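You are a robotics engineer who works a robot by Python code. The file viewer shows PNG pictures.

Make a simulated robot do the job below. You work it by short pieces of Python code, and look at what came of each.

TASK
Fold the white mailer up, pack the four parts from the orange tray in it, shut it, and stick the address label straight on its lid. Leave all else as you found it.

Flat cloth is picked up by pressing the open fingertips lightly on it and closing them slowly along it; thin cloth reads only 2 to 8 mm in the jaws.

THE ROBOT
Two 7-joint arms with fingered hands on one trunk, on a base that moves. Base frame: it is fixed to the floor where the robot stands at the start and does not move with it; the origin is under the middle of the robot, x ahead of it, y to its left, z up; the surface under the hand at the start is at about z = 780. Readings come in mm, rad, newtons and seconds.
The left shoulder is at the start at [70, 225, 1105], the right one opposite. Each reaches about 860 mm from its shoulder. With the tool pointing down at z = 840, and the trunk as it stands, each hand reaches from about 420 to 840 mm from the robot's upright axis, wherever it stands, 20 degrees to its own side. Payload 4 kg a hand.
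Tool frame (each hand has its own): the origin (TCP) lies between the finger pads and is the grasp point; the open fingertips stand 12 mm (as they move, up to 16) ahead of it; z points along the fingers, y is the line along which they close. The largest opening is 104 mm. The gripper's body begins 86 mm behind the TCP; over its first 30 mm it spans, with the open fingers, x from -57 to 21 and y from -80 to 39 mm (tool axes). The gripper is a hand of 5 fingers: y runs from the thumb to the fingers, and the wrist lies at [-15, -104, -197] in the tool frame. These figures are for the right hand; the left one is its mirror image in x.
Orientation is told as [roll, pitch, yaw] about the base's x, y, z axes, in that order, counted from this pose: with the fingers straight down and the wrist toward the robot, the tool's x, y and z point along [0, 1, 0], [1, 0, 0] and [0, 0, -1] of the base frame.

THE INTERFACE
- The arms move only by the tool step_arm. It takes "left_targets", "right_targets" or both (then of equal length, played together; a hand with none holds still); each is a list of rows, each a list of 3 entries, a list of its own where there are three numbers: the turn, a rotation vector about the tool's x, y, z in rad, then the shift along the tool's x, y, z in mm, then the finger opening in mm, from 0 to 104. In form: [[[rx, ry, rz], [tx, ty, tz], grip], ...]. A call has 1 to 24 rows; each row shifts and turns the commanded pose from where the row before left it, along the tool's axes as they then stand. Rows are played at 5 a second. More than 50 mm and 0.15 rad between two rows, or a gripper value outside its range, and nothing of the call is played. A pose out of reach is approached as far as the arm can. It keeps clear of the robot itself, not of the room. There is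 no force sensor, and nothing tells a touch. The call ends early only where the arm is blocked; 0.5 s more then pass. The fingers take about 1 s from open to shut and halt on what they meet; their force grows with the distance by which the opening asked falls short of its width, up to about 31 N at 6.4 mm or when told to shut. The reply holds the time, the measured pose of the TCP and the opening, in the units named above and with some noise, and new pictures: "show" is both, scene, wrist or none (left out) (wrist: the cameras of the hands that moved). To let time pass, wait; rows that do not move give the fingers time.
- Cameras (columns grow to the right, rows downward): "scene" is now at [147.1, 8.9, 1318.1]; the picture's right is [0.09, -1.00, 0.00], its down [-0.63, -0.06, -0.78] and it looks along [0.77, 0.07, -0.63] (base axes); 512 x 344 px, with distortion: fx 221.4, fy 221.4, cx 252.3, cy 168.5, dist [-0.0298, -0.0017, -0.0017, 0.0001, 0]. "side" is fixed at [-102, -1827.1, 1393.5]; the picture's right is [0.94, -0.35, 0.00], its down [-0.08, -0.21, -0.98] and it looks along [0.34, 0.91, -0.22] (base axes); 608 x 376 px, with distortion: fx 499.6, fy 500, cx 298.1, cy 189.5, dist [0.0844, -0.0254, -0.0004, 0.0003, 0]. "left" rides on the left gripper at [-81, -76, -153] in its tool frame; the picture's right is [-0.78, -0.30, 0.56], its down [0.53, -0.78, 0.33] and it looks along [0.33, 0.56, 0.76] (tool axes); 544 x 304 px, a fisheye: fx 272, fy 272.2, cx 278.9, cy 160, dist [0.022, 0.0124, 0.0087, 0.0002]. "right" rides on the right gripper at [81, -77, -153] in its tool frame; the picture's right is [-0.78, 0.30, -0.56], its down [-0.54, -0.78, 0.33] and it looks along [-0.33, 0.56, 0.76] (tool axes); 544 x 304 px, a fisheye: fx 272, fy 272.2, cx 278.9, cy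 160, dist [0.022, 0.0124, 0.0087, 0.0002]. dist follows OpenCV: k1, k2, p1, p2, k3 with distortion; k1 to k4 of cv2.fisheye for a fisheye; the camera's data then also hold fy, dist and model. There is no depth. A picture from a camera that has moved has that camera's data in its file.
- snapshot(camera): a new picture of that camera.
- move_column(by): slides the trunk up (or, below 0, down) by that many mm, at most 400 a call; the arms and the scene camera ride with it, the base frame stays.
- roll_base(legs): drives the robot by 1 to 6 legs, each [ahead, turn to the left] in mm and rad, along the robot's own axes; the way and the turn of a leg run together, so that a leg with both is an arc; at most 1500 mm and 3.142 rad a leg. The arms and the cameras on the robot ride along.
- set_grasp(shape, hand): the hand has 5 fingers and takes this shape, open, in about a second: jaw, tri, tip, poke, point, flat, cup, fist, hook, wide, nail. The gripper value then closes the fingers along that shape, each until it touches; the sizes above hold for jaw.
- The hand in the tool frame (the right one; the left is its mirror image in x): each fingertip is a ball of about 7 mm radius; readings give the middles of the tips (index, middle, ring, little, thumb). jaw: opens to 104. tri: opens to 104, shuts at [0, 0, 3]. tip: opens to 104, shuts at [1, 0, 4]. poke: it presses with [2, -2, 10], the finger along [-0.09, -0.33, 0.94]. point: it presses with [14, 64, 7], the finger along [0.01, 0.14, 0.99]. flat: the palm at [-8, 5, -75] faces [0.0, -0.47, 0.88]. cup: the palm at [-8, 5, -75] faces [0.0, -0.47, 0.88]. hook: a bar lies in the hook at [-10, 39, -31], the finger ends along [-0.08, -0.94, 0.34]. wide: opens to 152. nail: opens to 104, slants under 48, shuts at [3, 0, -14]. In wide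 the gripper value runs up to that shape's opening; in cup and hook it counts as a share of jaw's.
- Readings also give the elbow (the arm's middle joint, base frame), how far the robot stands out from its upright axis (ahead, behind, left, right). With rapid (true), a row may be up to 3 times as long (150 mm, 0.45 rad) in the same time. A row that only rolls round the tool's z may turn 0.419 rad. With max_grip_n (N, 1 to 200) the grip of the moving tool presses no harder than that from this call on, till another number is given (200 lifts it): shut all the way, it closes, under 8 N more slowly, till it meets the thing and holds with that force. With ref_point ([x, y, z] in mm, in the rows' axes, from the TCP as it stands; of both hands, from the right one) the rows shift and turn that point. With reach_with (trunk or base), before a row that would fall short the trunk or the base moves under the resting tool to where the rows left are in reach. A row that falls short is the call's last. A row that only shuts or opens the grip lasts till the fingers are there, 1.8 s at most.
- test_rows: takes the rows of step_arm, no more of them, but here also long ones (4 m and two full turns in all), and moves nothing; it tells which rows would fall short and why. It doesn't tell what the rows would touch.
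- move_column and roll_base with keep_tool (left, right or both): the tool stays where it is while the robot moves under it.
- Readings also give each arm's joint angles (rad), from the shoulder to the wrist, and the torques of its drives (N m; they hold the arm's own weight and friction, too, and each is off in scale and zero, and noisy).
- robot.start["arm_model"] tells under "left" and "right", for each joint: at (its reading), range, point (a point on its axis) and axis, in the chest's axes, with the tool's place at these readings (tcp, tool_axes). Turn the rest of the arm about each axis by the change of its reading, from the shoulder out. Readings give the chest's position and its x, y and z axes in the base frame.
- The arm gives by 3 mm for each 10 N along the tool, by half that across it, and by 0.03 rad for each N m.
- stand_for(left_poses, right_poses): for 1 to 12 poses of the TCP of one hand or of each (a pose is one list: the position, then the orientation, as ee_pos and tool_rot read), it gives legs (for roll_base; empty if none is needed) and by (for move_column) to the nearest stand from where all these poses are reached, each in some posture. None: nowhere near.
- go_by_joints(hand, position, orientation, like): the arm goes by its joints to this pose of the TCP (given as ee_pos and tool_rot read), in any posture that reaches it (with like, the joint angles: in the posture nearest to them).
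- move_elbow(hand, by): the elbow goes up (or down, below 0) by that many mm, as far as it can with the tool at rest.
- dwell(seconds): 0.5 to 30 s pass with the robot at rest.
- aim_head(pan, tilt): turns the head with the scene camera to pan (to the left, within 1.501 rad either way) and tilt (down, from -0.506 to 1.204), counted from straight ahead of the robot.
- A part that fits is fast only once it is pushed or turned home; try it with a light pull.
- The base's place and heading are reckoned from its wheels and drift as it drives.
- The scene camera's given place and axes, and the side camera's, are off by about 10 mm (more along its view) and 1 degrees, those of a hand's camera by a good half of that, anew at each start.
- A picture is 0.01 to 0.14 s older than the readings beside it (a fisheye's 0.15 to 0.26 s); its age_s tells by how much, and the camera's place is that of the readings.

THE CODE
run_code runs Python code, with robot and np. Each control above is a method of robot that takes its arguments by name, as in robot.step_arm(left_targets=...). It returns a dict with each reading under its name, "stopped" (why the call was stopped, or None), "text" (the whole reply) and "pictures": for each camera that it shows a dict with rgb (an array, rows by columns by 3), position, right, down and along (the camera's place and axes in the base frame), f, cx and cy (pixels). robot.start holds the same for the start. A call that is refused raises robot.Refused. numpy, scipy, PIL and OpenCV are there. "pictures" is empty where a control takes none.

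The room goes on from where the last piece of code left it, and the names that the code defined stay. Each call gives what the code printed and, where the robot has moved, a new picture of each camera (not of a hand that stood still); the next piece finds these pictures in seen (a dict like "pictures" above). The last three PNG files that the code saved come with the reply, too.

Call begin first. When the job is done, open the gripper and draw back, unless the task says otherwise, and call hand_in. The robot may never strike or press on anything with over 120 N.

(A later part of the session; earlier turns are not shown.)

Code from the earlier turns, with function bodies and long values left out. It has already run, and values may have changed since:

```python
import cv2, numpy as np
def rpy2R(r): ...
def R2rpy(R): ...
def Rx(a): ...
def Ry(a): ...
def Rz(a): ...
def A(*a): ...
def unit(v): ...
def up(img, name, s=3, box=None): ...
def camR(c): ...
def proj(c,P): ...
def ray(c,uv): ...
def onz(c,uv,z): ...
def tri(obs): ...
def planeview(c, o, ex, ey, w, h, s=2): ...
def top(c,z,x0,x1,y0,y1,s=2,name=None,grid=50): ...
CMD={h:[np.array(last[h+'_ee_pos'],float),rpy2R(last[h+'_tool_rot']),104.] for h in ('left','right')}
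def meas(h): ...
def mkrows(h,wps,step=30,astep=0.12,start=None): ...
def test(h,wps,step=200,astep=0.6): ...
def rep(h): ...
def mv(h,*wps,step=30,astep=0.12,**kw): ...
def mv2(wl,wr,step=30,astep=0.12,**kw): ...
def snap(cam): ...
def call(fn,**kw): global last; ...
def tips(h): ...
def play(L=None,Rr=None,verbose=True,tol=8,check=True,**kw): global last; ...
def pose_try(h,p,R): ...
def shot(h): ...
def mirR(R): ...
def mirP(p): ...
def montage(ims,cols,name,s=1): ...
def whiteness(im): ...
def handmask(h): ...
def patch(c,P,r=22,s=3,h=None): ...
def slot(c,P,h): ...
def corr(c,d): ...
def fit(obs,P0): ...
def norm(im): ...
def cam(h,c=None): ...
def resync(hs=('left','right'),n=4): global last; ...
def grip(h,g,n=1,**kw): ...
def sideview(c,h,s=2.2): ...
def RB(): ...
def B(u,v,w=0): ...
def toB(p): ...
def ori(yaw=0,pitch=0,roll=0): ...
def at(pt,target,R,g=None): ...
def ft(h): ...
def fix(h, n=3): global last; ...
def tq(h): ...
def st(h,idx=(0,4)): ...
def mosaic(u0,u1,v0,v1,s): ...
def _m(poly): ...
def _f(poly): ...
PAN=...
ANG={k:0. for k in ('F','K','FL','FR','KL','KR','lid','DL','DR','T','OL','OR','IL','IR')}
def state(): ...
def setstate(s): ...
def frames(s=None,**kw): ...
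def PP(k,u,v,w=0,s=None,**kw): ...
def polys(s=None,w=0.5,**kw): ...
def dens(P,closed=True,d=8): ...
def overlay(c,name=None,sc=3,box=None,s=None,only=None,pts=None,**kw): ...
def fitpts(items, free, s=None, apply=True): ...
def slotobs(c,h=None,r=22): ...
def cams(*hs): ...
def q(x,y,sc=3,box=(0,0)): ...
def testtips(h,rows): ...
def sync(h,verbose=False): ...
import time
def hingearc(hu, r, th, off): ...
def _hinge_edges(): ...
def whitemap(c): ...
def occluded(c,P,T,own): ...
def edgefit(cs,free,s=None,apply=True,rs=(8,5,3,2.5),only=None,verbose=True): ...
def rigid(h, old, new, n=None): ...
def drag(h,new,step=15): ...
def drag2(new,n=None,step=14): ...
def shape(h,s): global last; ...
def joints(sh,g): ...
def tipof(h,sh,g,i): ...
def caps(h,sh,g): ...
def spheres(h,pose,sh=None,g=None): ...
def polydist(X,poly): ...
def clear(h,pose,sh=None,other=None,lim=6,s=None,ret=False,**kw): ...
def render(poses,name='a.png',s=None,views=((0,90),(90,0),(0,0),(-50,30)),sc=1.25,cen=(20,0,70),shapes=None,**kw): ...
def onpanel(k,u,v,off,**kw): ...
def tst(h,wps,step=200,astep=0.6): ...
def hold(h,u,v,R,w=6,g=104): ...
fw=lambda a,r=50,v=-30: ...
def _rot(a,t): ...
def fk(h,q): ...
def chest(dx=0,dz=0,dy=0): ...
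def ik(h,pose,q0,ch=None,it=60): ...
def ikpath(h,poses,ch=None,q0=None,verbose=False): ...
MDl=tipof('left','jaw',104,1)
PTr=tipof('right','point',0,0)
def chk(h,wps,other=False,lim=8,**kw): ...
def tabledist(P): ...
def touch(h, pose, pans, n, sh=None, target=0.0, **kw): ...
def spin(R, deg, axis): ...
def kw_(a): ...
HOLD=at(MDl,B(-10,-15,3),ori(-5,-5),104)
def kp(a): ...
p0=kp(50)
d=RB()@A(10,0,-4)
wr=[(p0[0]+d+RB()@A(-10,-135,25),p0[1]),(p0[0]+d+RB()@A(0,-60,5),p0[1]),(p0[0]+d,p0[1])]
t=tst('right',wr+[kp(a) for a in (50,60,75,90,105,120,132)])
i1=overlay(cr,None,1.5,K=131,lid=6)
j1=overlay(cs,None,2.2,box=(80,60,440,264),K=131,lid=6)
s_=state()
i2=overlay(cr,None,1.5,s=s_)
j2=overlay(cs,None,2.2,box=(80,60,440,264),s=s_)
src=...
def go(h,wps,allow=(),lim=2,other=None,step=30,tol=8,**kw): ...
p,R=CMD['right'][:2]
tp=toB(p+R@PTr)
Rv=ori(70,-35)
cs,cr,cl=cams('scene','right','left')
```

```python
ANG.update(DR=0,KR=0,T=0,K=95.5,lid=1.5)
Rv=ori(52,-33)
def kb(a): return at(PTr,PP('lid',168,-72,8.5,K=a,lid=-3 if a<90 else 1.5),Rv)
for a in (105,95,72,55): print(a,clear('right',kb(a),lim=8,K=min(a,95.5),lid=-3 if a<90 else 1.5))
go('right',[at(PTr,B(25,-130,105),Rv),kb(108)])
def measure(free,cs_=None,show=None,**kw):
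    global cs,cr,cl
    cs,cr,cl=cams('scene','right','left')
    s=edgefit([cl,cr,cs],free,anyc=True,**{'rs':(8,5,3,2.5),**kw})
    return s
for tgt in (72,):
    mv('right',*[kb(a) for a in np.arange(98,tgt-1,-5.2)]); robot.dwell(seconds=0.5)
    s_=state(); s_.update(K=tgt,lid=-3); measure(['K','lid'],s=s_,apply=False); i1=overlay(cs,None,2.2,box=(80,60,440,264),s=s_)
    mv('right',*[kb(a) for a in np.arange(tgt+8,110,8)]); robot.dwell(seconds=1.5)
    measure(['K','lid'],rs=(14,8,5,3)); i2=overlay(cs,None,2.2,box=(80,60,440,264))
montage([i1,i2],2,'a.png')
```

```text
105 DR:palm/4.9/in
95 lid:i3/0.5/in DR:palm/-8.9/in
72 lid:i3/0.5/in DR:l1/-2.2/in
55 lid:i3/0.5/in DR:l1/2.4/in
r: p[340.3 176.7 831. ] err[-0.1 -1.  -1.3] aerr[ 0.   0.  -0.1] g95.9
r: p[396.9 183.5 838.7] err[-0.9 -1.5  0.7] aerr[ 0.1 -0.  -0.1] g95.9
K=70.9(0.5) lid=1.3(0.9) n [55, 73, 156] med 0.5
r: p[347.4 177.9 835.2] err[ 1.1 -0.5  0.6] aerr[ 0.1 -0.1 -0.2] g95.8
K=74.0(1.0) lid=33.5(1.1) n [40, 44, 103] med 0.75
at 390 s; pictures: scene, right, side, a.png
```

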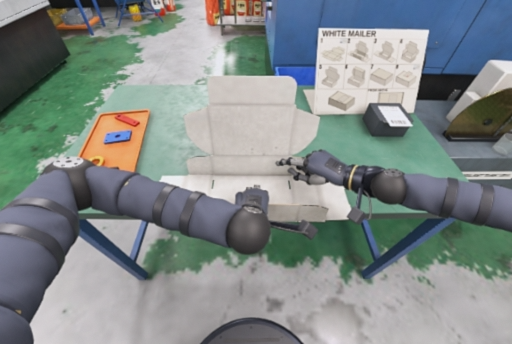

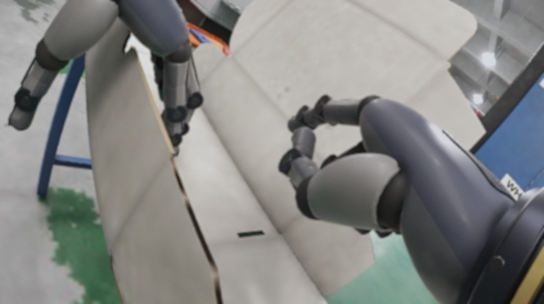

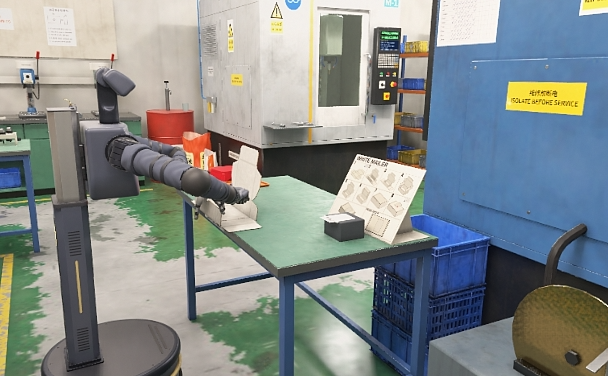

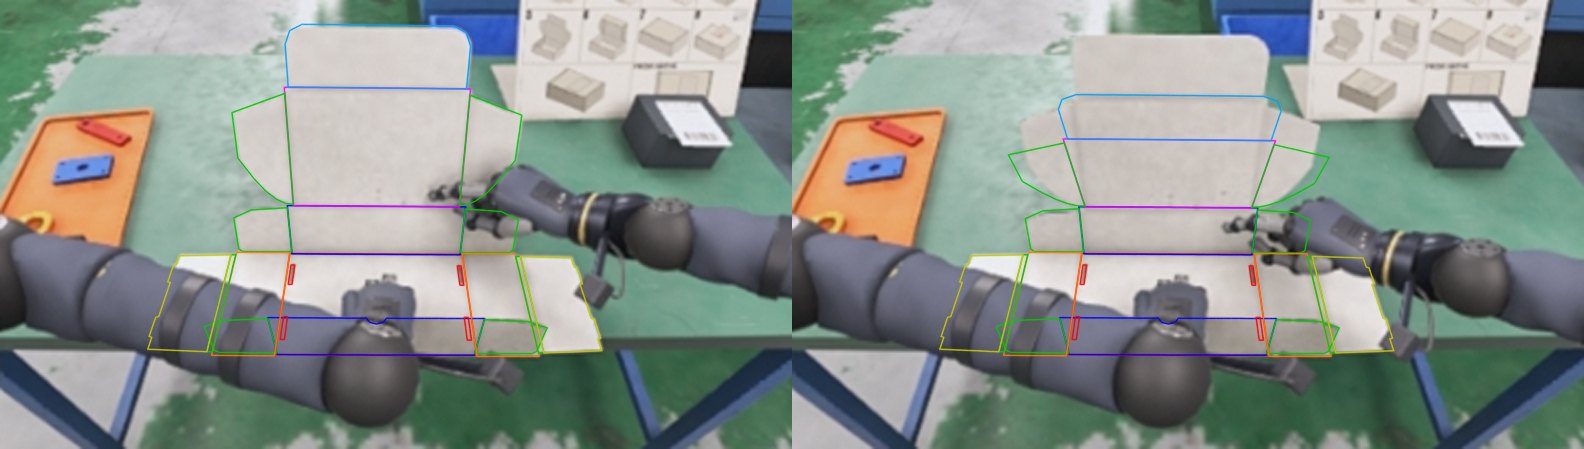

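```python
ANG.update(K=78,lid=1)
measure(['K','lid']); i1=overlay(cs,None,2.2,box=(80,60,440,264)); j1=overlay(cr,None,1.5)
robot.dwell(seconds=20)
measure(['K','lid','F']); i2=overlay(cs,None,2.2,box=(80,60,440,264)); j2=overlay(cr,None,1.5)
montage([i1,j1,i2,j2],2,'a.png')
```

```text
K=78.9(0.7) lid=1.0(1.0) n [50, 60, 136] med 0.52
K=78.7(0.7) lid=1.2(1.0) F=94.6(0.2) n [55, 60, 135] med 0.5
at 414 s; pictures: scene, side, a.png
```

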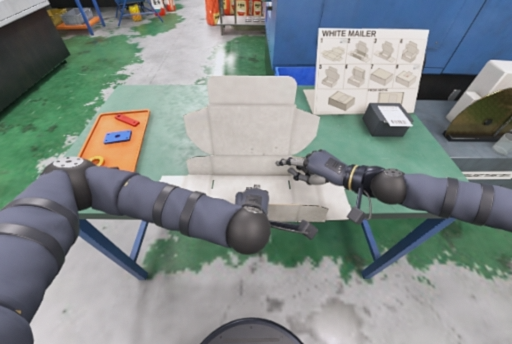

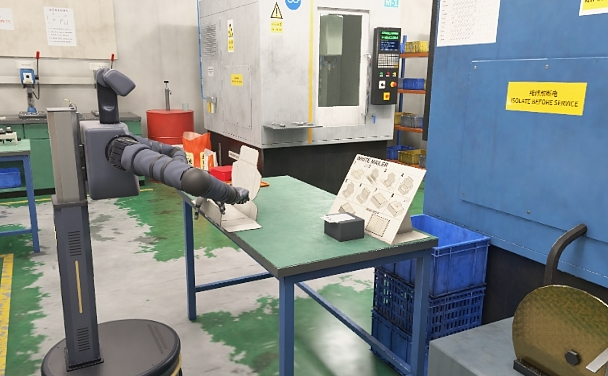

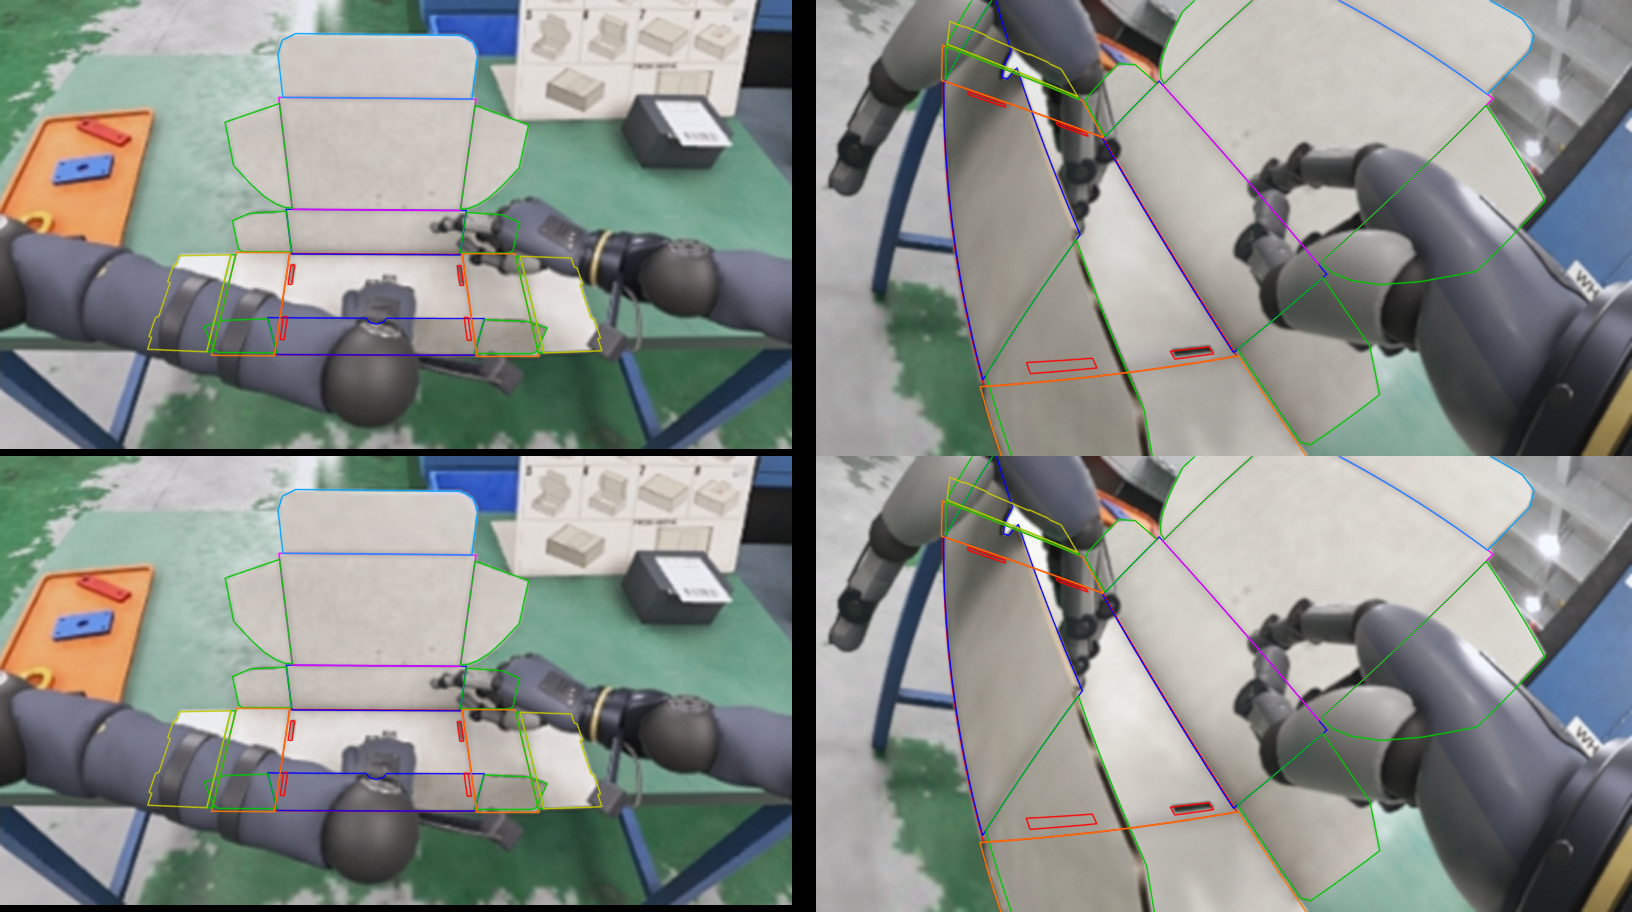

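```python
def kp(a):
    f=np.clip((a-50)/80,0,1); R=spin(ori(76+21*min(1,f*1.6),-42+9*f),-25,(0,1,0)); l_=5*np.clip((a-79)/35,0,1)+1
    n=-frames(K=a,lid=l_)['lid'][0][:,2]
    return touch('right',at(PTr,PP('lid',168,-78,-9,K=a,lid=l_),R),['K','lid'],n,K=a,lid=l_)
p0=kp(70)
go('right',[at(PTr,B(35,-140,100),Rv),at(PTr,B(40,-215,100),ori(65,-35)),(p0[0]+RB()@A(-10,-140,5),spin(p0[1],-10,(0,0,1))),(p0[0]+RB()@A(0,-70,0),p0[1]),p0],lim=0,allow=('DR',))
for tgt in (110,):
    mv('right',*[kp(a) for a in np.linspace(76,tgt,7)],step=15)
    s_=state(); s_.update(K=tgt,lid=5); measure(['K','lid'],s=s_,apply=False)
    mv('right',*[kp(a) for a in np.linspace(tgt-8,72,5)],step=15); robot.dwell(seconds=1.5)
    ANG['K']=84; measure(['K','lid'])
overlay(cs,'a.png',2.2,box=(80,60,440,264));
```

```text
r: p[480.2 190.8 829.3] err[0.5 0.1 1.7] aerr[ 0.  -0.3 -0.1] g95.8
r: p[406.  181.6 847.3] err[-0.2 -0.2 -0.1] aerr[0.1 0.  0.2] g0.0
K=111.5(0.2) lid=-0.1(0.4) n [42, 79, 179] med 0.75
r: p[476.4 190.6 830.9] err[-0.4  0.2  0.7] aerr[-0.3  0.1  0. ] g0.1
K=94.4(0.2) lid=-1.8(0.4) n [47, 75, 188] med 0.5
at 429 s; pictures: scene, right, side, a.png
```

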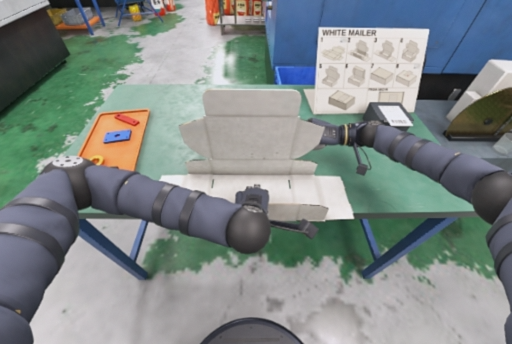

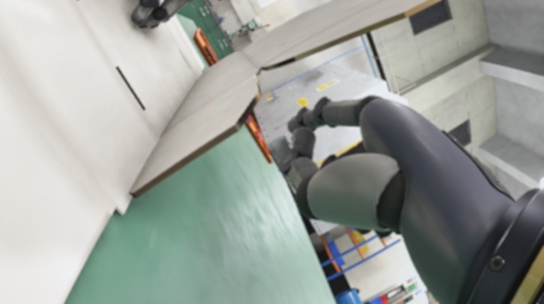

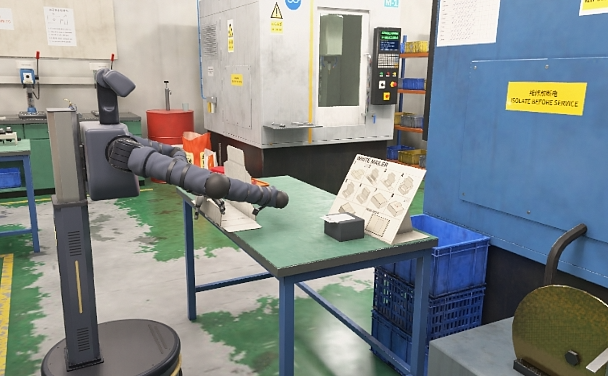

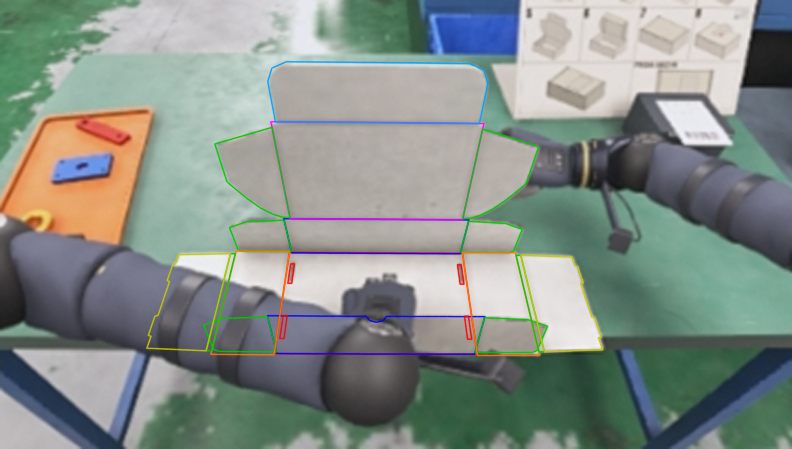

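```python
ANG.update(K=93,lid=0)
lib8=r'''
def mind(h,pose,sh,T,skip={},other=None,panels=None):
    N,P,r=spheres(h,pose,sh); best=(1e9,None)
    for k in (panels or PAN):
        L=(P-T[k][1])@T[k][0]; m=np.abs(L[:,2])-r<30
        if k in skip: m&=~np.isin(N,skip[k])
        if not m.any(): continue
        d=np.hypot(polydist(L[m,:2],PAN[k][3]),L[m,2])-r[m]-1.3; i=np.argmin(d)
        if d[i]<best[0]: best=(d[i],(k,N[m][i]))
    d=tabledist(P)-r
    if 'table' in skip: d=np.where(np.isin(N,skip['table']),1e3,d)
    i=np.argmin(d)
    if d[i]<best[0]: best=(d[i],('table',N[i]))
    if other is not None:
        N2,P2,r2=other; D=np.linalg.norm(P[::2,None]-P2[None,::2],axis=2)-r[::2,None]-r2[None,::2]-10
        if D.min()<best[0]: best=(D.min(),('hand',))
    return best
def plan(h,sh,pt,steps,skip,x0,other=None,spread=(25,15,20),n=250,cap=15,g=None,seed=0,w=0.02):
    # steps: list of (target point, angle dict); orientation (yaw,pitch,roll) runs linearly from x[:3] to x[3:]
    rng=np.random.default_rng(seed); Ts=[frames(None,**k) for _,k in steps]; o=None
    if other is not False:
        oh='left' if h=='right' else 'right'; o=spheres(oh,other or CMD[oh])
    x0=np.array(x0,float); sp=np.array(list(spread)*2,float); fr=np.linspace(0,1,len(steps))
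    def poses(x): return [at(pt,p,ori(*(x[:3]+(x[3:]-x[:3])*f)),g) for (p,_),f in zip(steps,fr)]
    def score(x):
        d=[mind(h,ps,sh,T,skip,o) for ps,T in zip(poses(x),Ts)]; v=np.minimum([a[0] for a in d],cap)
        return v.min()+0.3*v.mean()-w*np.abs(x-x0).sum(),d
    bx=x0; bs,bd=score(x0)
    for i in range(n):
        x=bx+rng.normal(size=6)*sp*(0.6*(1-i/n)+.05)*(rng.random(6)<.5); s_,d=score(x)
        if s_>bs: bx,bs,bd=x,s_,d
    print(np.round(bx),[(round(float(a),0),b and '/'.join(b)) for a,b in bd]); print('ik',ikpath(h,poses(bx)))
    return bx
def interp_ori(x,f): return ori(*(x[:3]+(x[3:]-x[:3])*f))
'''
open('lib8.py','w').write(lib8); exec(lib8)
def earpt(k,a,r=54,hh=40,off=-8.6,**kw):
    su=1 if k[0]=='K' else -1; sv=1 if k[1]=='L' else -1
    return PP(k,su*(76.5+hh),sv*(115.5+r),off,**{k:a},**kw)
t0=time.time()
AS=(0,25,50,75,100,126)
xKR=plan('right','point',PTr,[(earpt('KR',a),{'KR':a}) for a in AS],{'KR':['i3']},[90,-35,0,60,-35,0])
xFR=plan('right','point',PTr,[(earpt('FR',a),{'FR':a,'KR':88}) for a in AS],{'FR':['i3']},[50,-35,0,80,-35,0])
print(time.time()-t0)
```

```text
[109. -22.  41.  60. -40.   2.] [(10.0, 'KR/i2'), (10.0, 'KR/i2'), (10.0, 'KR/i2'), (10.0, 'KR/i2'), (10.0, 'KR/i2'), (10.0, 'OR/t2')]
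ik 137/0.00 63/0.00 14/0.00 81/0.00 144/0.00 201/0.00
[ 45. -37.  -5.  82. -39.   9.] [(8.0, 'FR/i2'), (9.0, 'FR/i2'), (10.0, 'FR/i2'), (10.0, 'FR/i2'), (9.0, 'OR/t2'), (8.0, 'KR/m1')]
ik 0/0.19 0/0.36 0/0.54 0/0.70 0/0.85 0/0.98
25.109717845916748
at 429 s; pictures: none, as the robot has not moved
```

```python
src=open('lib8.py').read()
src=src.replace("        return v.min()+0.3*v.mean()-w*np.abs(x-x0).sum(),d","""        wd=np.array([np.linalg.norm(ps[0]+ps[1]@wri-sho) for ps in poses(x)]); pen=np.maximum(wd-605,0).max()+np.maximum(250-wd,0).max()
        return v.min()+0.3*v.mean()-w*np.abs(x-x0).sum()-0.5*pen,d""")
src=src.replace("    x0=np.array(x0,float);","    cp,cR=chest(); sho=cp+cR@A(70,225 if h=='left' else -225,0); wri=A(15 if h=='left' else -15,-104,-197)\n    x0=np.array(x0,float);")
open('lib8.py','w').write(src); exec(src)
xKR=plan('right','point',PTr,[(earpt('KR',a),{'KR':a}) for a in AS],{'KR':['i3','i2']},[92,-35,-15,60,-38,0],cap=8,w=0.04)
def earpath(h,k,x,As,amax=126,**kw): return [at(PTr if h=='right' else PTl,earpt(k,a,**kw),interp_ori(x,np.clip(a/amax,0,1))) for a in As]
PTl=tipof('left','point',0,0)
P_=earpath('right','KR',xKR,(-14,))
wr=[(CMD['right'][0]+RB()@A(0,-70,0),),P_[0]]
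print(chk('right',wr),tst('right',wr+earpath('right','KR',xKR,range(0,127,14))))
```

```text
[ 91. -35.  -3.  60. -38.  -1.] [(8.0, 'KR/i1'), (14.0, 'KR/i1'), (14.0, 'IR/t2'), (13.0, 'rR/t2'), (12.0, 'OR/t2'), (12.0, 'OR/t2')]
ik 0/0.65 0/0.86 0/1.06 0/0.87 0/0.73 0/0.64
clear every row is in reach
at 431 s; pictures: scene, side
```

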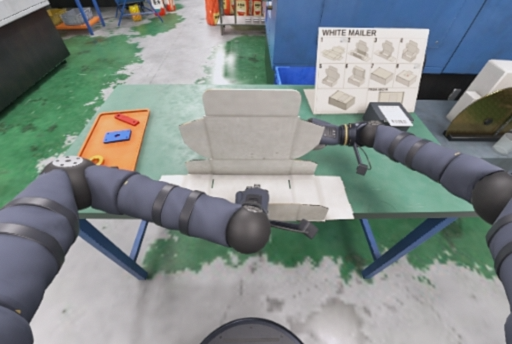

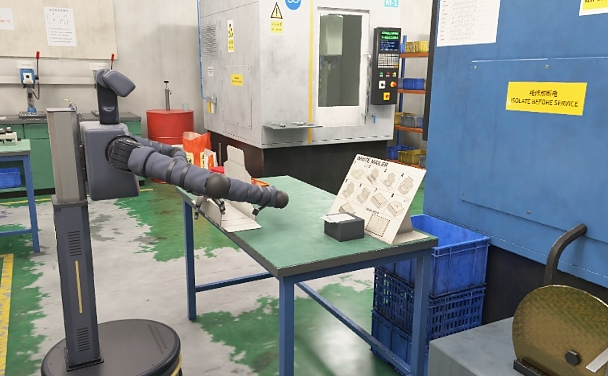

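```python
go('right',wr)
mv('right',*earpath('right','KR',xKR,range(0,71,10),hh=35),step=15)
s_=state(); s_.update(KR=68); measure(['K','lid','KR'],s=s_)
overlay(cr,'a.png',2.5); overlay(cl,'b.png',2.5);
```

```text
r: p[443.2  95.7 789.9] err[-0.2  0.1  2. ] aerr[ 0.3 -0.2  0. ] g0.1
r: p[357.5 105.4 779.1] err[ 0.3 -1.9  1.4] aerr[ 0.   0.1 -0.2] g0.1
K=96.0(0.7) lid=-4.4(1.2) KR=69.0(0.5) n [16, 52, 164] med 0.5
at 439 s; pictures: scene, right, side, a.png, b.png
```

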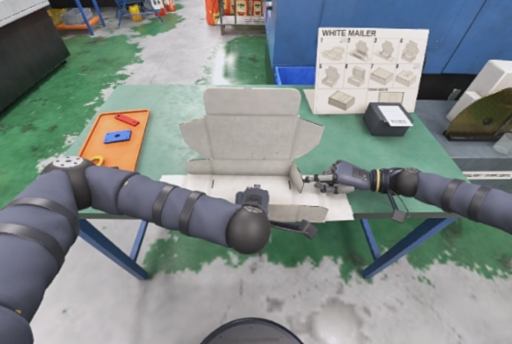

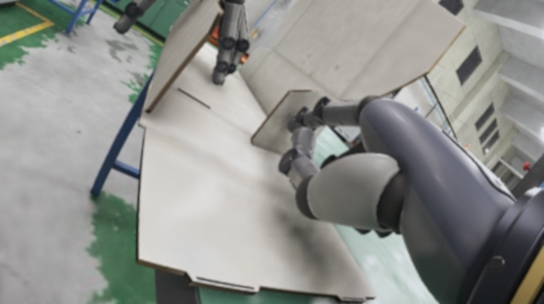

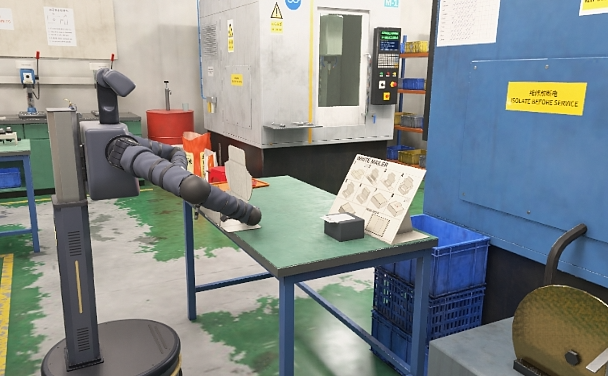

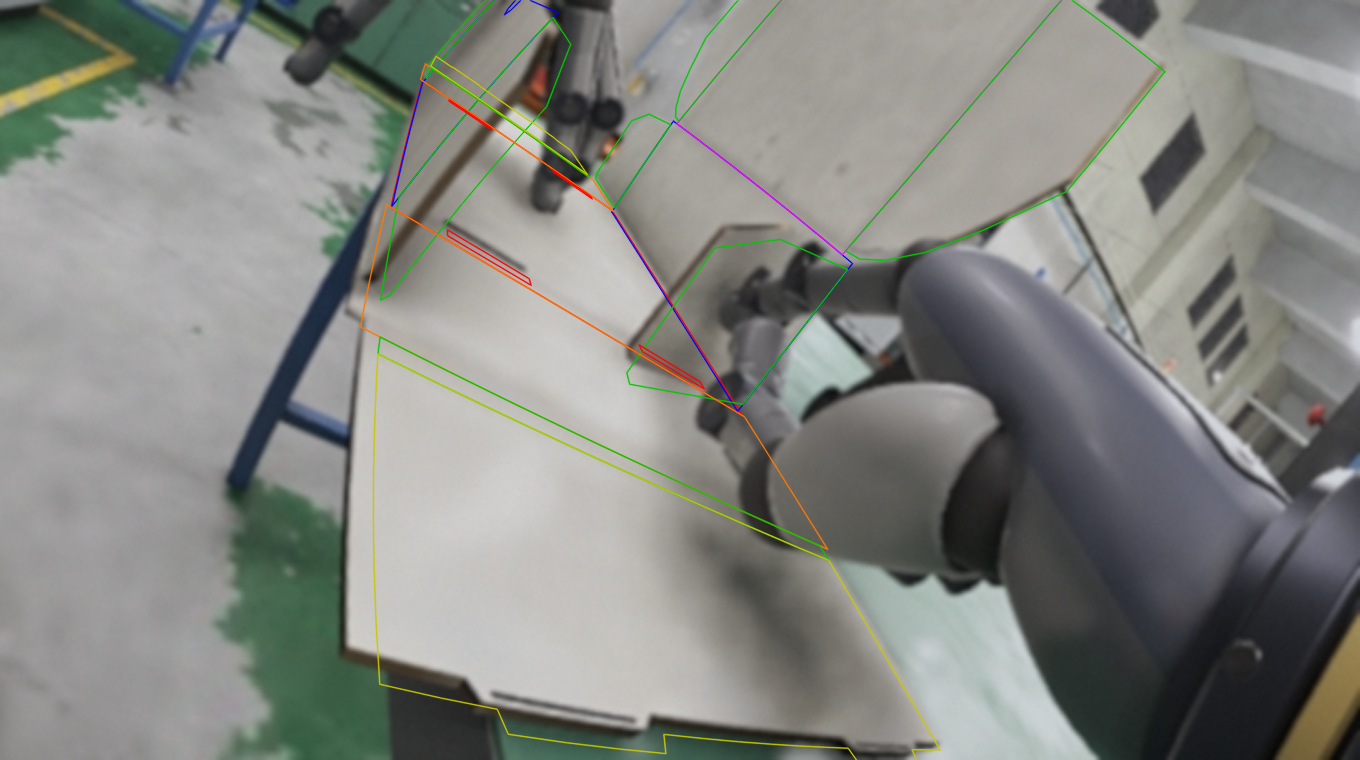

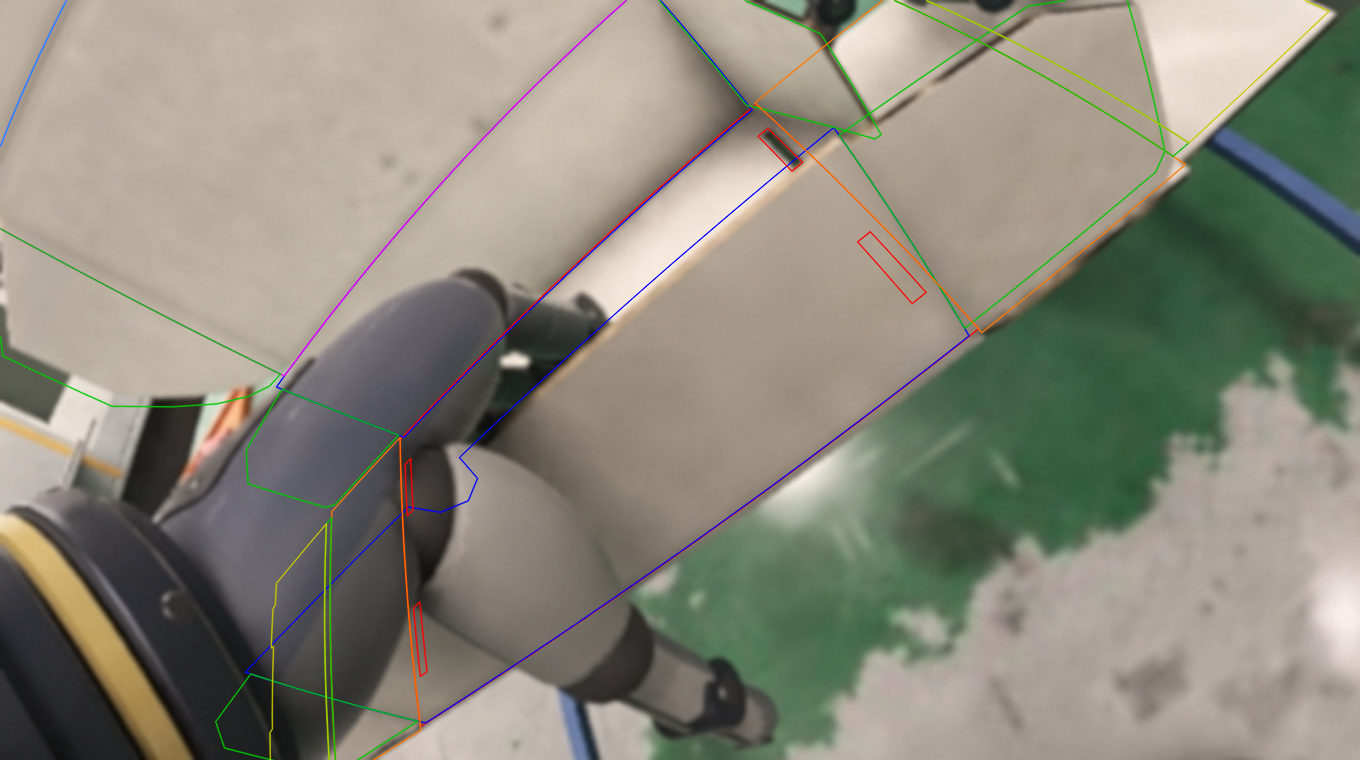

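```python
ANG.update(K=93,lid=0)
edgefit([cl,cr,cs],['x','y','yaw','dz','K','lid','KR','F'],anyc=True,rs=(10,6,4,3),apply=False)
edgefit([cl,cr,cs],['x','y','yaw','K','lid','KR','F'],anyc=True,rs=(10,6,4,3))
mv('right',*earpath('right','KR',xKR,(80,90,100,110,118,124,128),hh=35),step=15)
s_=state(); s_.update(KR=125); measure(['x','y','yaw','K','lid','KR'],s=s_); i1=overlay(cr,None,1.5); j1=overlay(cl,None,1.5)
mv('right',*earpath('right','KR',xKR,(115,100,85,70,60),hh=38),step=15)
ANG['KR']=88; measure(['x','y','yaw','K','lid','KR']); i2=overlay(cr,None,1.5); j2=overlay(cl,None,1.5)
montage([i1,j1,i2,j2],2,'a.png')
```

```text
x=303.1(0.3) y=297.2(0.2) yaw=6.6(0.1) dz=2.9(0.3) K=94.0(0.5) lid=-3.2(0.9) KR=70.2(0.5) F=92.3(0.3) n [37, 93, 155] med 0.7
x=303.8(0.3) y=295.6(0.3) yaw=6.8(0.1) K=92.4(0.8) lid=-0.0(1.3) KR=72.6(0.6) F=95.1(0.5) n [41, 82, 159] med 0.67
r: p[336.4 159.8 778.5] err[0.4 0.4 1.5] aerr[ 0.1 -0.1  0.1] g95.6
x=303.4(0.3) y=296.1(0.3) yaw=6.4(0.1) K=90.5(0.6) lid=-1.0(0.9) KR=125.4(0.8) n [55, 43, 152] med 0.61
r: p[361.4  99.3 785.3] err[-0.5  0.2  2.2] aerr[-0.  -0.2 -0.1] g95.9
x=304.5(0.2) y=296.9(0.3) yaw=6.7(0.1) K=88.0(0.6) lid=-0.5(0.9) KR=91.8(0.5) n [48, 97, 164] med 0.52
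at 448 s; pictures: scene, right, side, a.png
```

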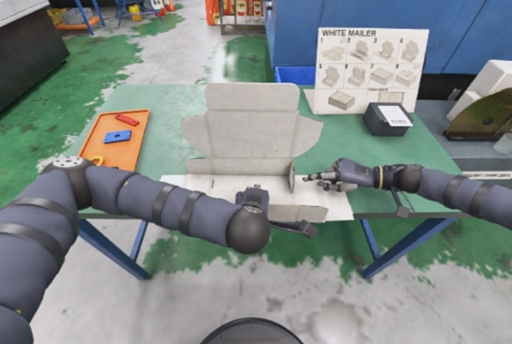

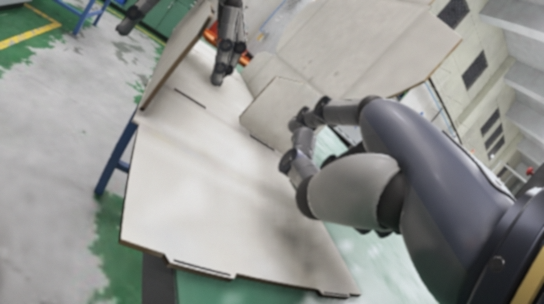

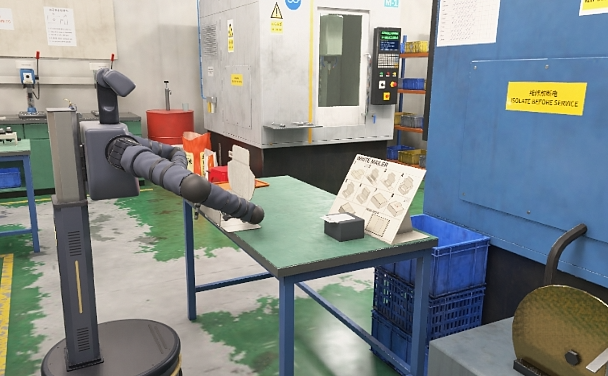

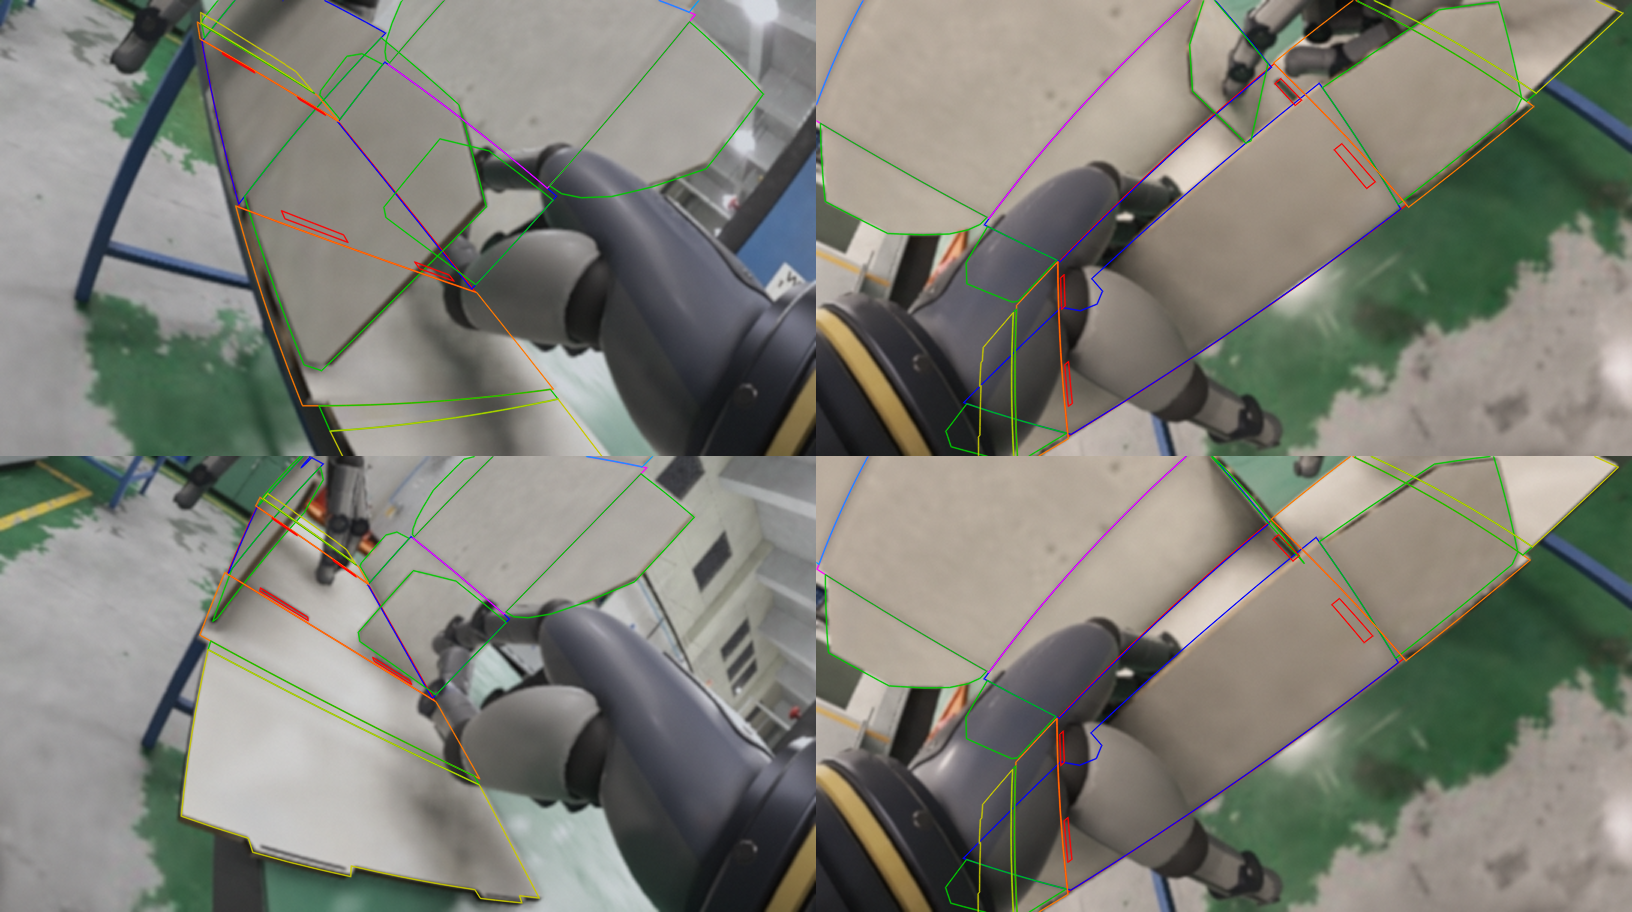

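```python
ANG['F']=94; ANG['lid']=0
p0=earpath('right','FR',xFR,(-14,),hh=38)[0]
wr=[at(PTr,B(10,-215,60),ori(70,-35)),at(PTr,B(-60,-225,60),ori(55,-36)),at(PTr,B(-105,-205,50),p0[1]),p0]
print(chk('right',wr),tst('right',wr+earpath('right','FR',xFR,range(0,127,14),hh=38)))
go('right',wr)
mv('right',*earpath('right','FR',xFR,list(range(0,111,10))+[118,124,127],hh=38),step=15)
s_=state(); s_.update(FR=124); measure(['x','y','yaw','F','FR'],s=s_); i1=overlay(cr,None,1.5); j1=overlay(cl,None,1.5)
mv('right',*earpath('right','FR',xFR,(115,100,85,70,60),hh=40),step=15)
ANG['FR']=90; measure(['x','y','yaw','F','FR']); i2=overlay(cr,None,1.5); j2=overlay(cl,None,1.5)
montage([i1,j1,i2,j2],2,'a.png')
```

```text
clear every row is in reach
r: p[207.2  71.  785.5] err[-2.4 -1.2  0.1] aerr[-0.1  0.3  0.2] g95.9
r: p[304.2 156.8 776.4] err[ 1.2 -0.8  0.9] aerr[ 0.4  0.2 -0.3] g95.9
x=319.9(0.3) y=308.5(0.3) yaw=14.5(0.1) F=80.2(0.8) FR=140.4(0.5) n [40, 85, 157] med 0.56
r: p[320.9 101.1 792.6] err[ 0.2 -1.   2.4] aerr[ 0.1  0.  -0.2] g0.0
x=319.4(0.3) y=308.6(0.3) yaw=14.7(0.1) F=81.6(0.3) FR=100.8(1.3) n [34, 84, 163] med 0.5
at 464 s; pictures: scene, right, side, a.png
```

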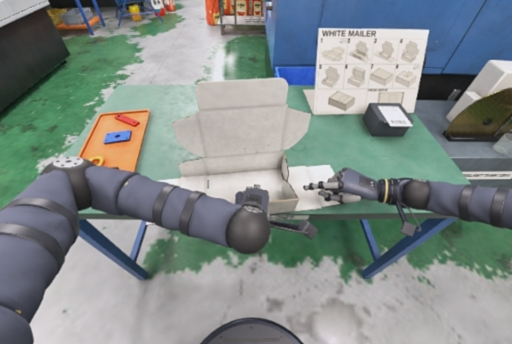

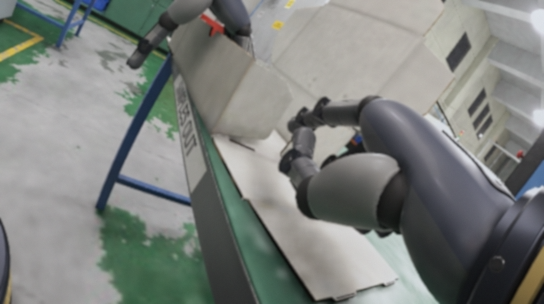

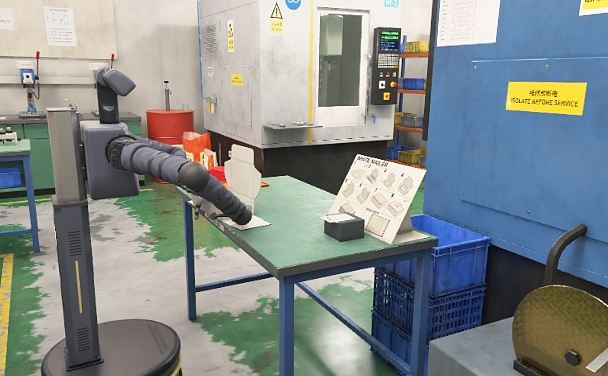

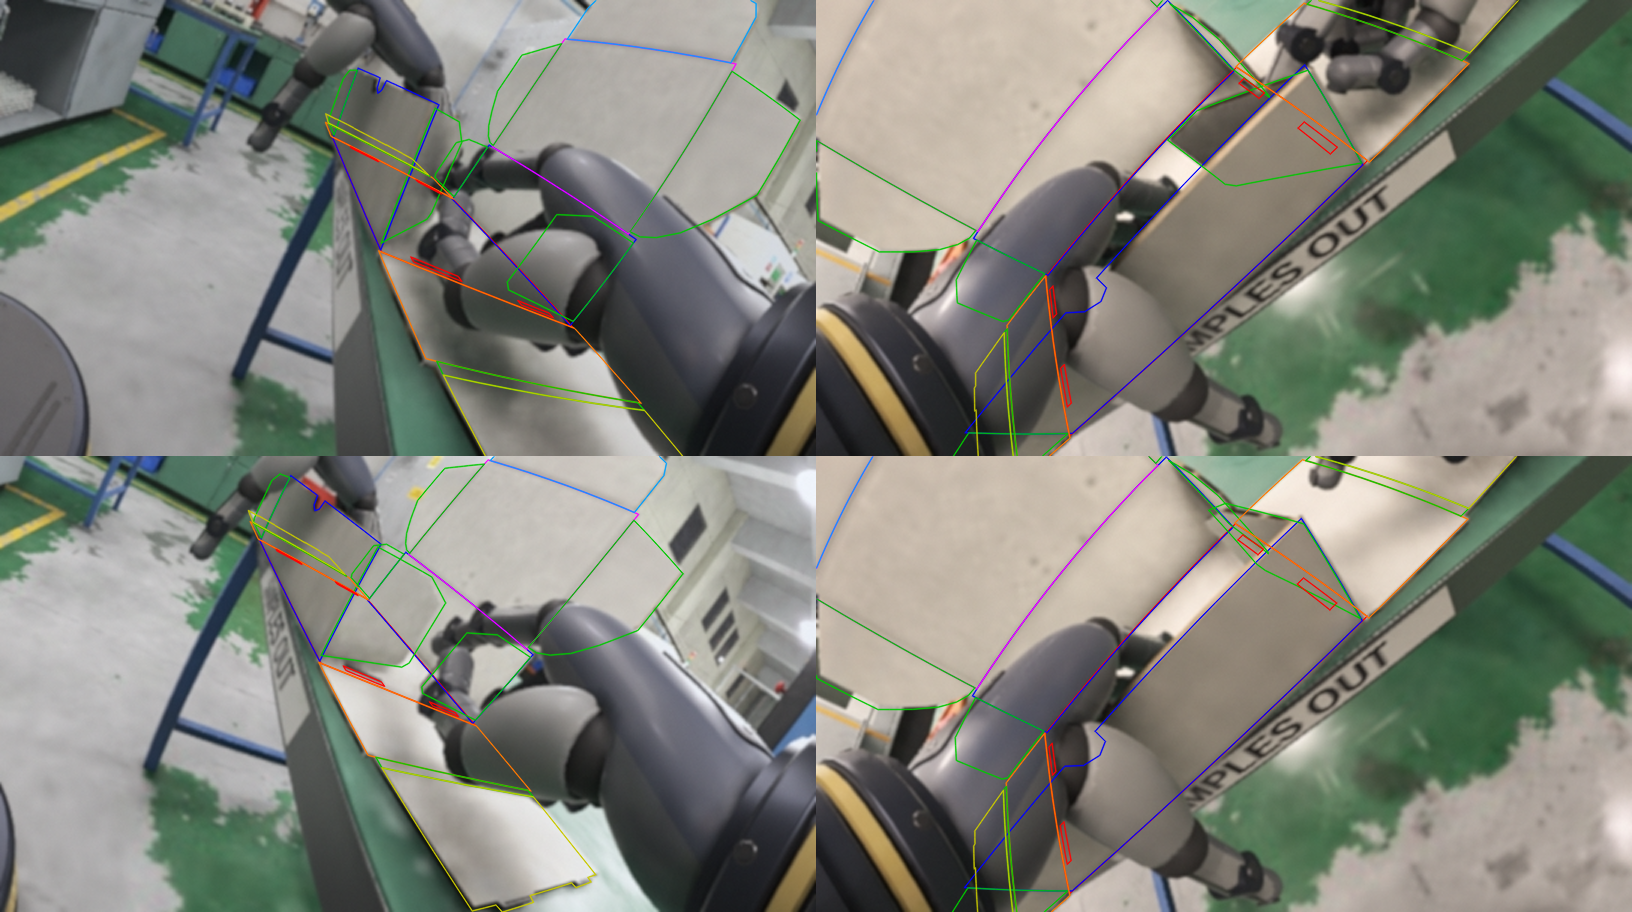

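```python
p=toB(CMD['left'][0]); print(p)
mv('left',(CMD['left'][0]+A(0,0,12),))
go('left',[(CMD['left'][0]+A(0,0,85),),(B(-40,200,170),ori(-50,-10))],allow=('base','table'))
go('right',[at(PTr,B(-20,-200,90),ori(75,-30)),(B(-20,-200,150),ori(80,-5))],allow=())
shape('right','jaw'); shape('left','point')
measure(['x','y','yaw','F','FR','K','KR','lid'])
overlay(cs,'a.png',3,box=(80,40,440,284));
HOLD=(B(-8,-12,6),ori(88),104)
print(clear('right',HOLD,lim=15,other=False))
mx=lambda x: x*A(-1,1,-1,-1,1,-1)
xKL=plan('left','point',PTl,[(earpt('KL',a,hh=36),{'KL':a}) for a in AS],{'KL':['i3','i2']},mx(xKR),other=HOLD,cap=8,w=0.04,n=120)
xFL=plan('left','point',PTl,[(earpt('FL',a,hh=38),{'FL':a,'KL':90}) for a in AS],{'FL':['i3','i2']},mx(xFR),other=HOLD,cap=8,w=0.04,n=120)
```

```text
[-86.831 -19.622   1.843]
l: p[240.2 267.2 795.7] err[-0.2 -0.4  0.9] aerr[-0.   0.1 -0.1] g93.8
l: p[230.4 492.8 953.3] err[0.4 0.9 2.3] aerr[-0.1  0.1  0.1] g95.5
r: p[351.5 108.8 933.5] err[ 0.6 -1.3  2.5] aerr[ 0.1 -0.  -0.2] g0.0
x=319.3(0.2) y=307.4(0.2) yaw=14.6(0.1) F=83.6(0.3) FR=104.6(0.6) K=89.3(0.5) KR=92.1(0.8) lid=-1.8(0.7) n [155, 195, 228] med 0.51
base:m3/-7.0/in table:m3/-5.2
[-91. -29.  -7. -62. -38.   1.] [(9.0, 'KL/i1'), (14.0, 'KL/i1'), (17.0, 'IL/t2'), (15.0, 'rL/t2'), (13.0, 'OL/t2'), (11.0, 'OL/t2')]
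ik 0/0.41 0/0.52 0/0.65 0/0.79 0/0.72 0/0.62
[-45. -37.   5. -82. -39.  -9.] [(21.0, 'FL/i1'), (25.0, 'FL/i1'), (17.0, 'IL/t2'), (18.0, 'rL/t2'), (18.0, 'OL/t2'), (14.0, 'KL/m1')]
ik 0/0.14 0/0.24 15/0.00 46/0.00 74/0.00 100/0.00
at 477 s; pictures: scene, right, left, side, a.png
```

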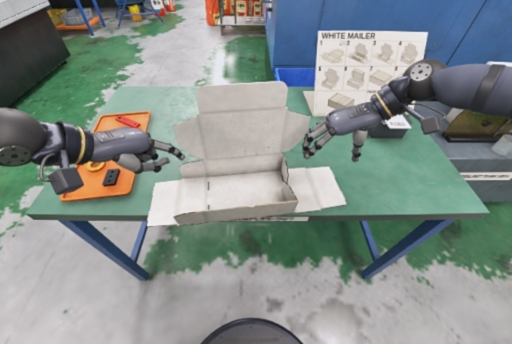

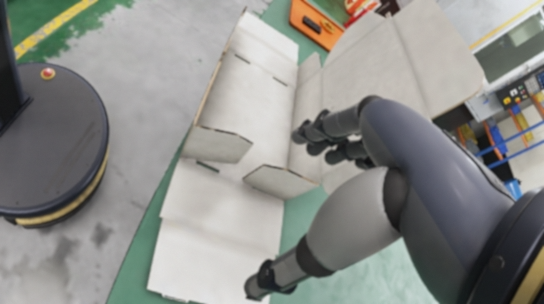

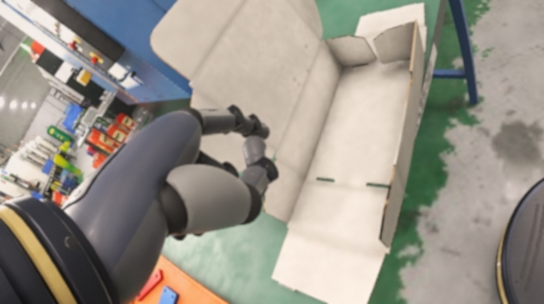

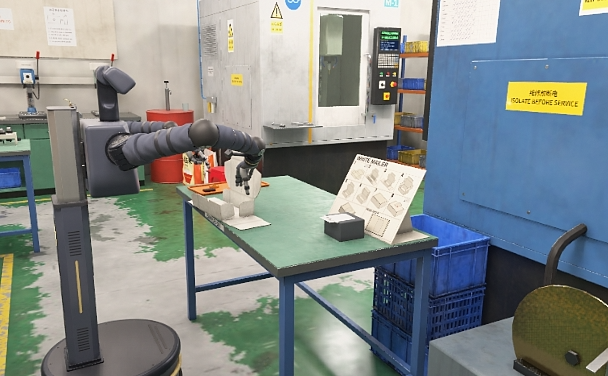

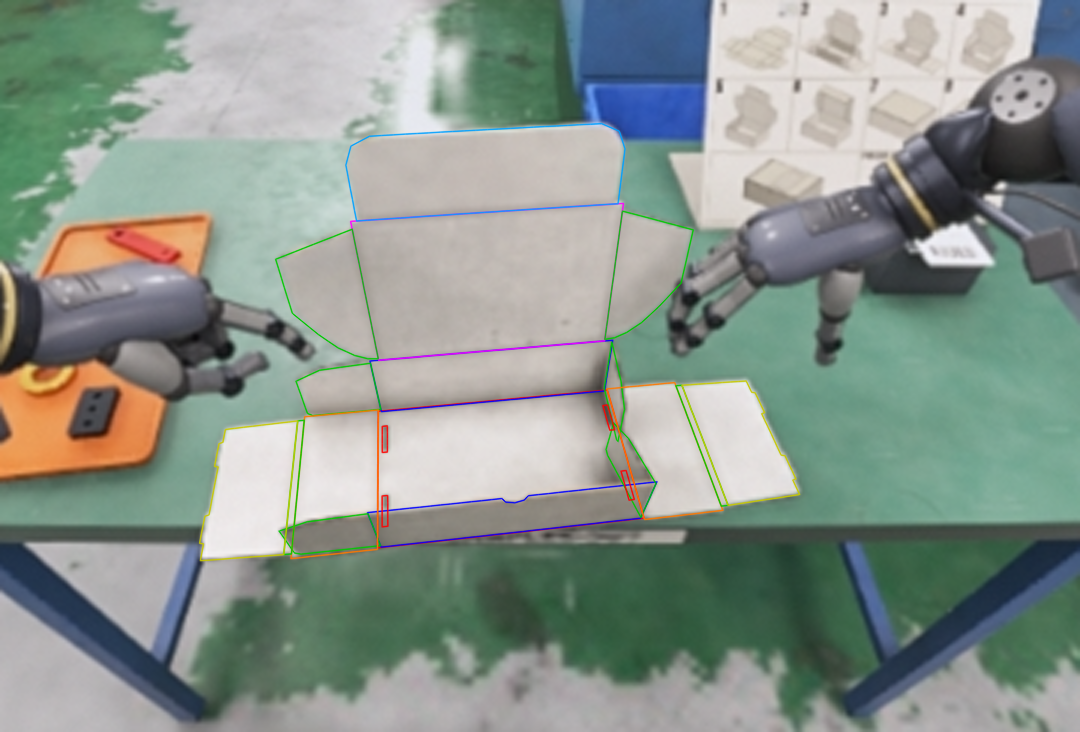

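```python
OBS={'tray':([(680,775),(625,970),(210,850),(268,645)],812),'disp':([(598,-85),(760,-70),(785,-235),(620,-255)],856),'card':([(728,112),(935,150),(1010,-280),(812,-322)],1060)}
_clear0=clear
def obsdist(P,k):
    poly,z=OBS[k]; e=polydist(P[:,:2],poly)
    if k=='card':
        n=A(-0.885,-0.167,0.435); return np.maximum((P-A(740,110,781))@n,e)
    return np.hypot(e,np.maximum(P[:,2]-z,0))
def clear(h,pose,sh=None,other=None,lim=6,s=None,ret=False,**kw):
    out=_clear0(h,pose,sh,other,lim,s,True,**kw); N,P,r=spheres(h,pose,sh)
    for k in OBS:
        d=obsdist(P,k)-r; i=np.argmin(d)
        if d[i]<lim+6: out[k]=(N[i],round(float(d[i]),1))
    return out if ret else ' '.join(f"{k}:{'/'.join(map(str,v))}" for k,v in out.items())
HOLD=(B(-8,-12,5),ori(88),104)
go('right',[(B(-15,-30,125),ori(88),104),(B(-8,-12,110),),(B(-8,-12,22),)]); mv('right',HOLD,step=6,tol=12); print(st('right',(0,1,4)))
p0=earpath('left','KL',xKL,(-14,),hh=38)[0]
wl=[at(PTl,B(30,235,90),ori(-80,-30)),at(PTl,B(95,220,55),p0[1]),p0]
ep=earpath('left','KL',xKL,list(range(0,111,10))+[118,124,126],hh=36)
print(chk('left',wl),tst('left',wl+ep[::2]))
for a,p_ in zip(range(0,111,10),ep): print(a,clear('left',p_,KL=a,lim=8),end=' | ')
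```

```text
r: p[318.5 292.4 804. ] err[ 3.9 -1.4  1. ] aerr[-0.   0.3 -0.2] g97.4
r: p[317.  294.  792.4] err[2.4 0.2 6.4] aerr[ 1.1 -0.  -0.3] g100.7
[ -9.1  46.5   9.4   5.8  45.2   9.5  -8.  -71.2   8.4] tq[12.97 -1.1   4.03  0.06 -0.21 -0.1  -0.02] zc1105.9
clear every row is in reach
0 KL:i3/0.6/out | 10 KL:i3/0.6/out | 20 KL:i3/0.6/out | 30 KL:i3/0.6/out | 40 KL:i3/0.6/out | 50 KL:i3/0.6/out | 60 KL:i3/0.6/out | 70 KL:i3/0.6/out | 80 KL:i3/0.6/out | 90 KL:i3/0.6/out | 100 KL:i3/0.6/out | 110 KL:i3/0.6/out |
at 483 s; pictures: scene, right, side
```

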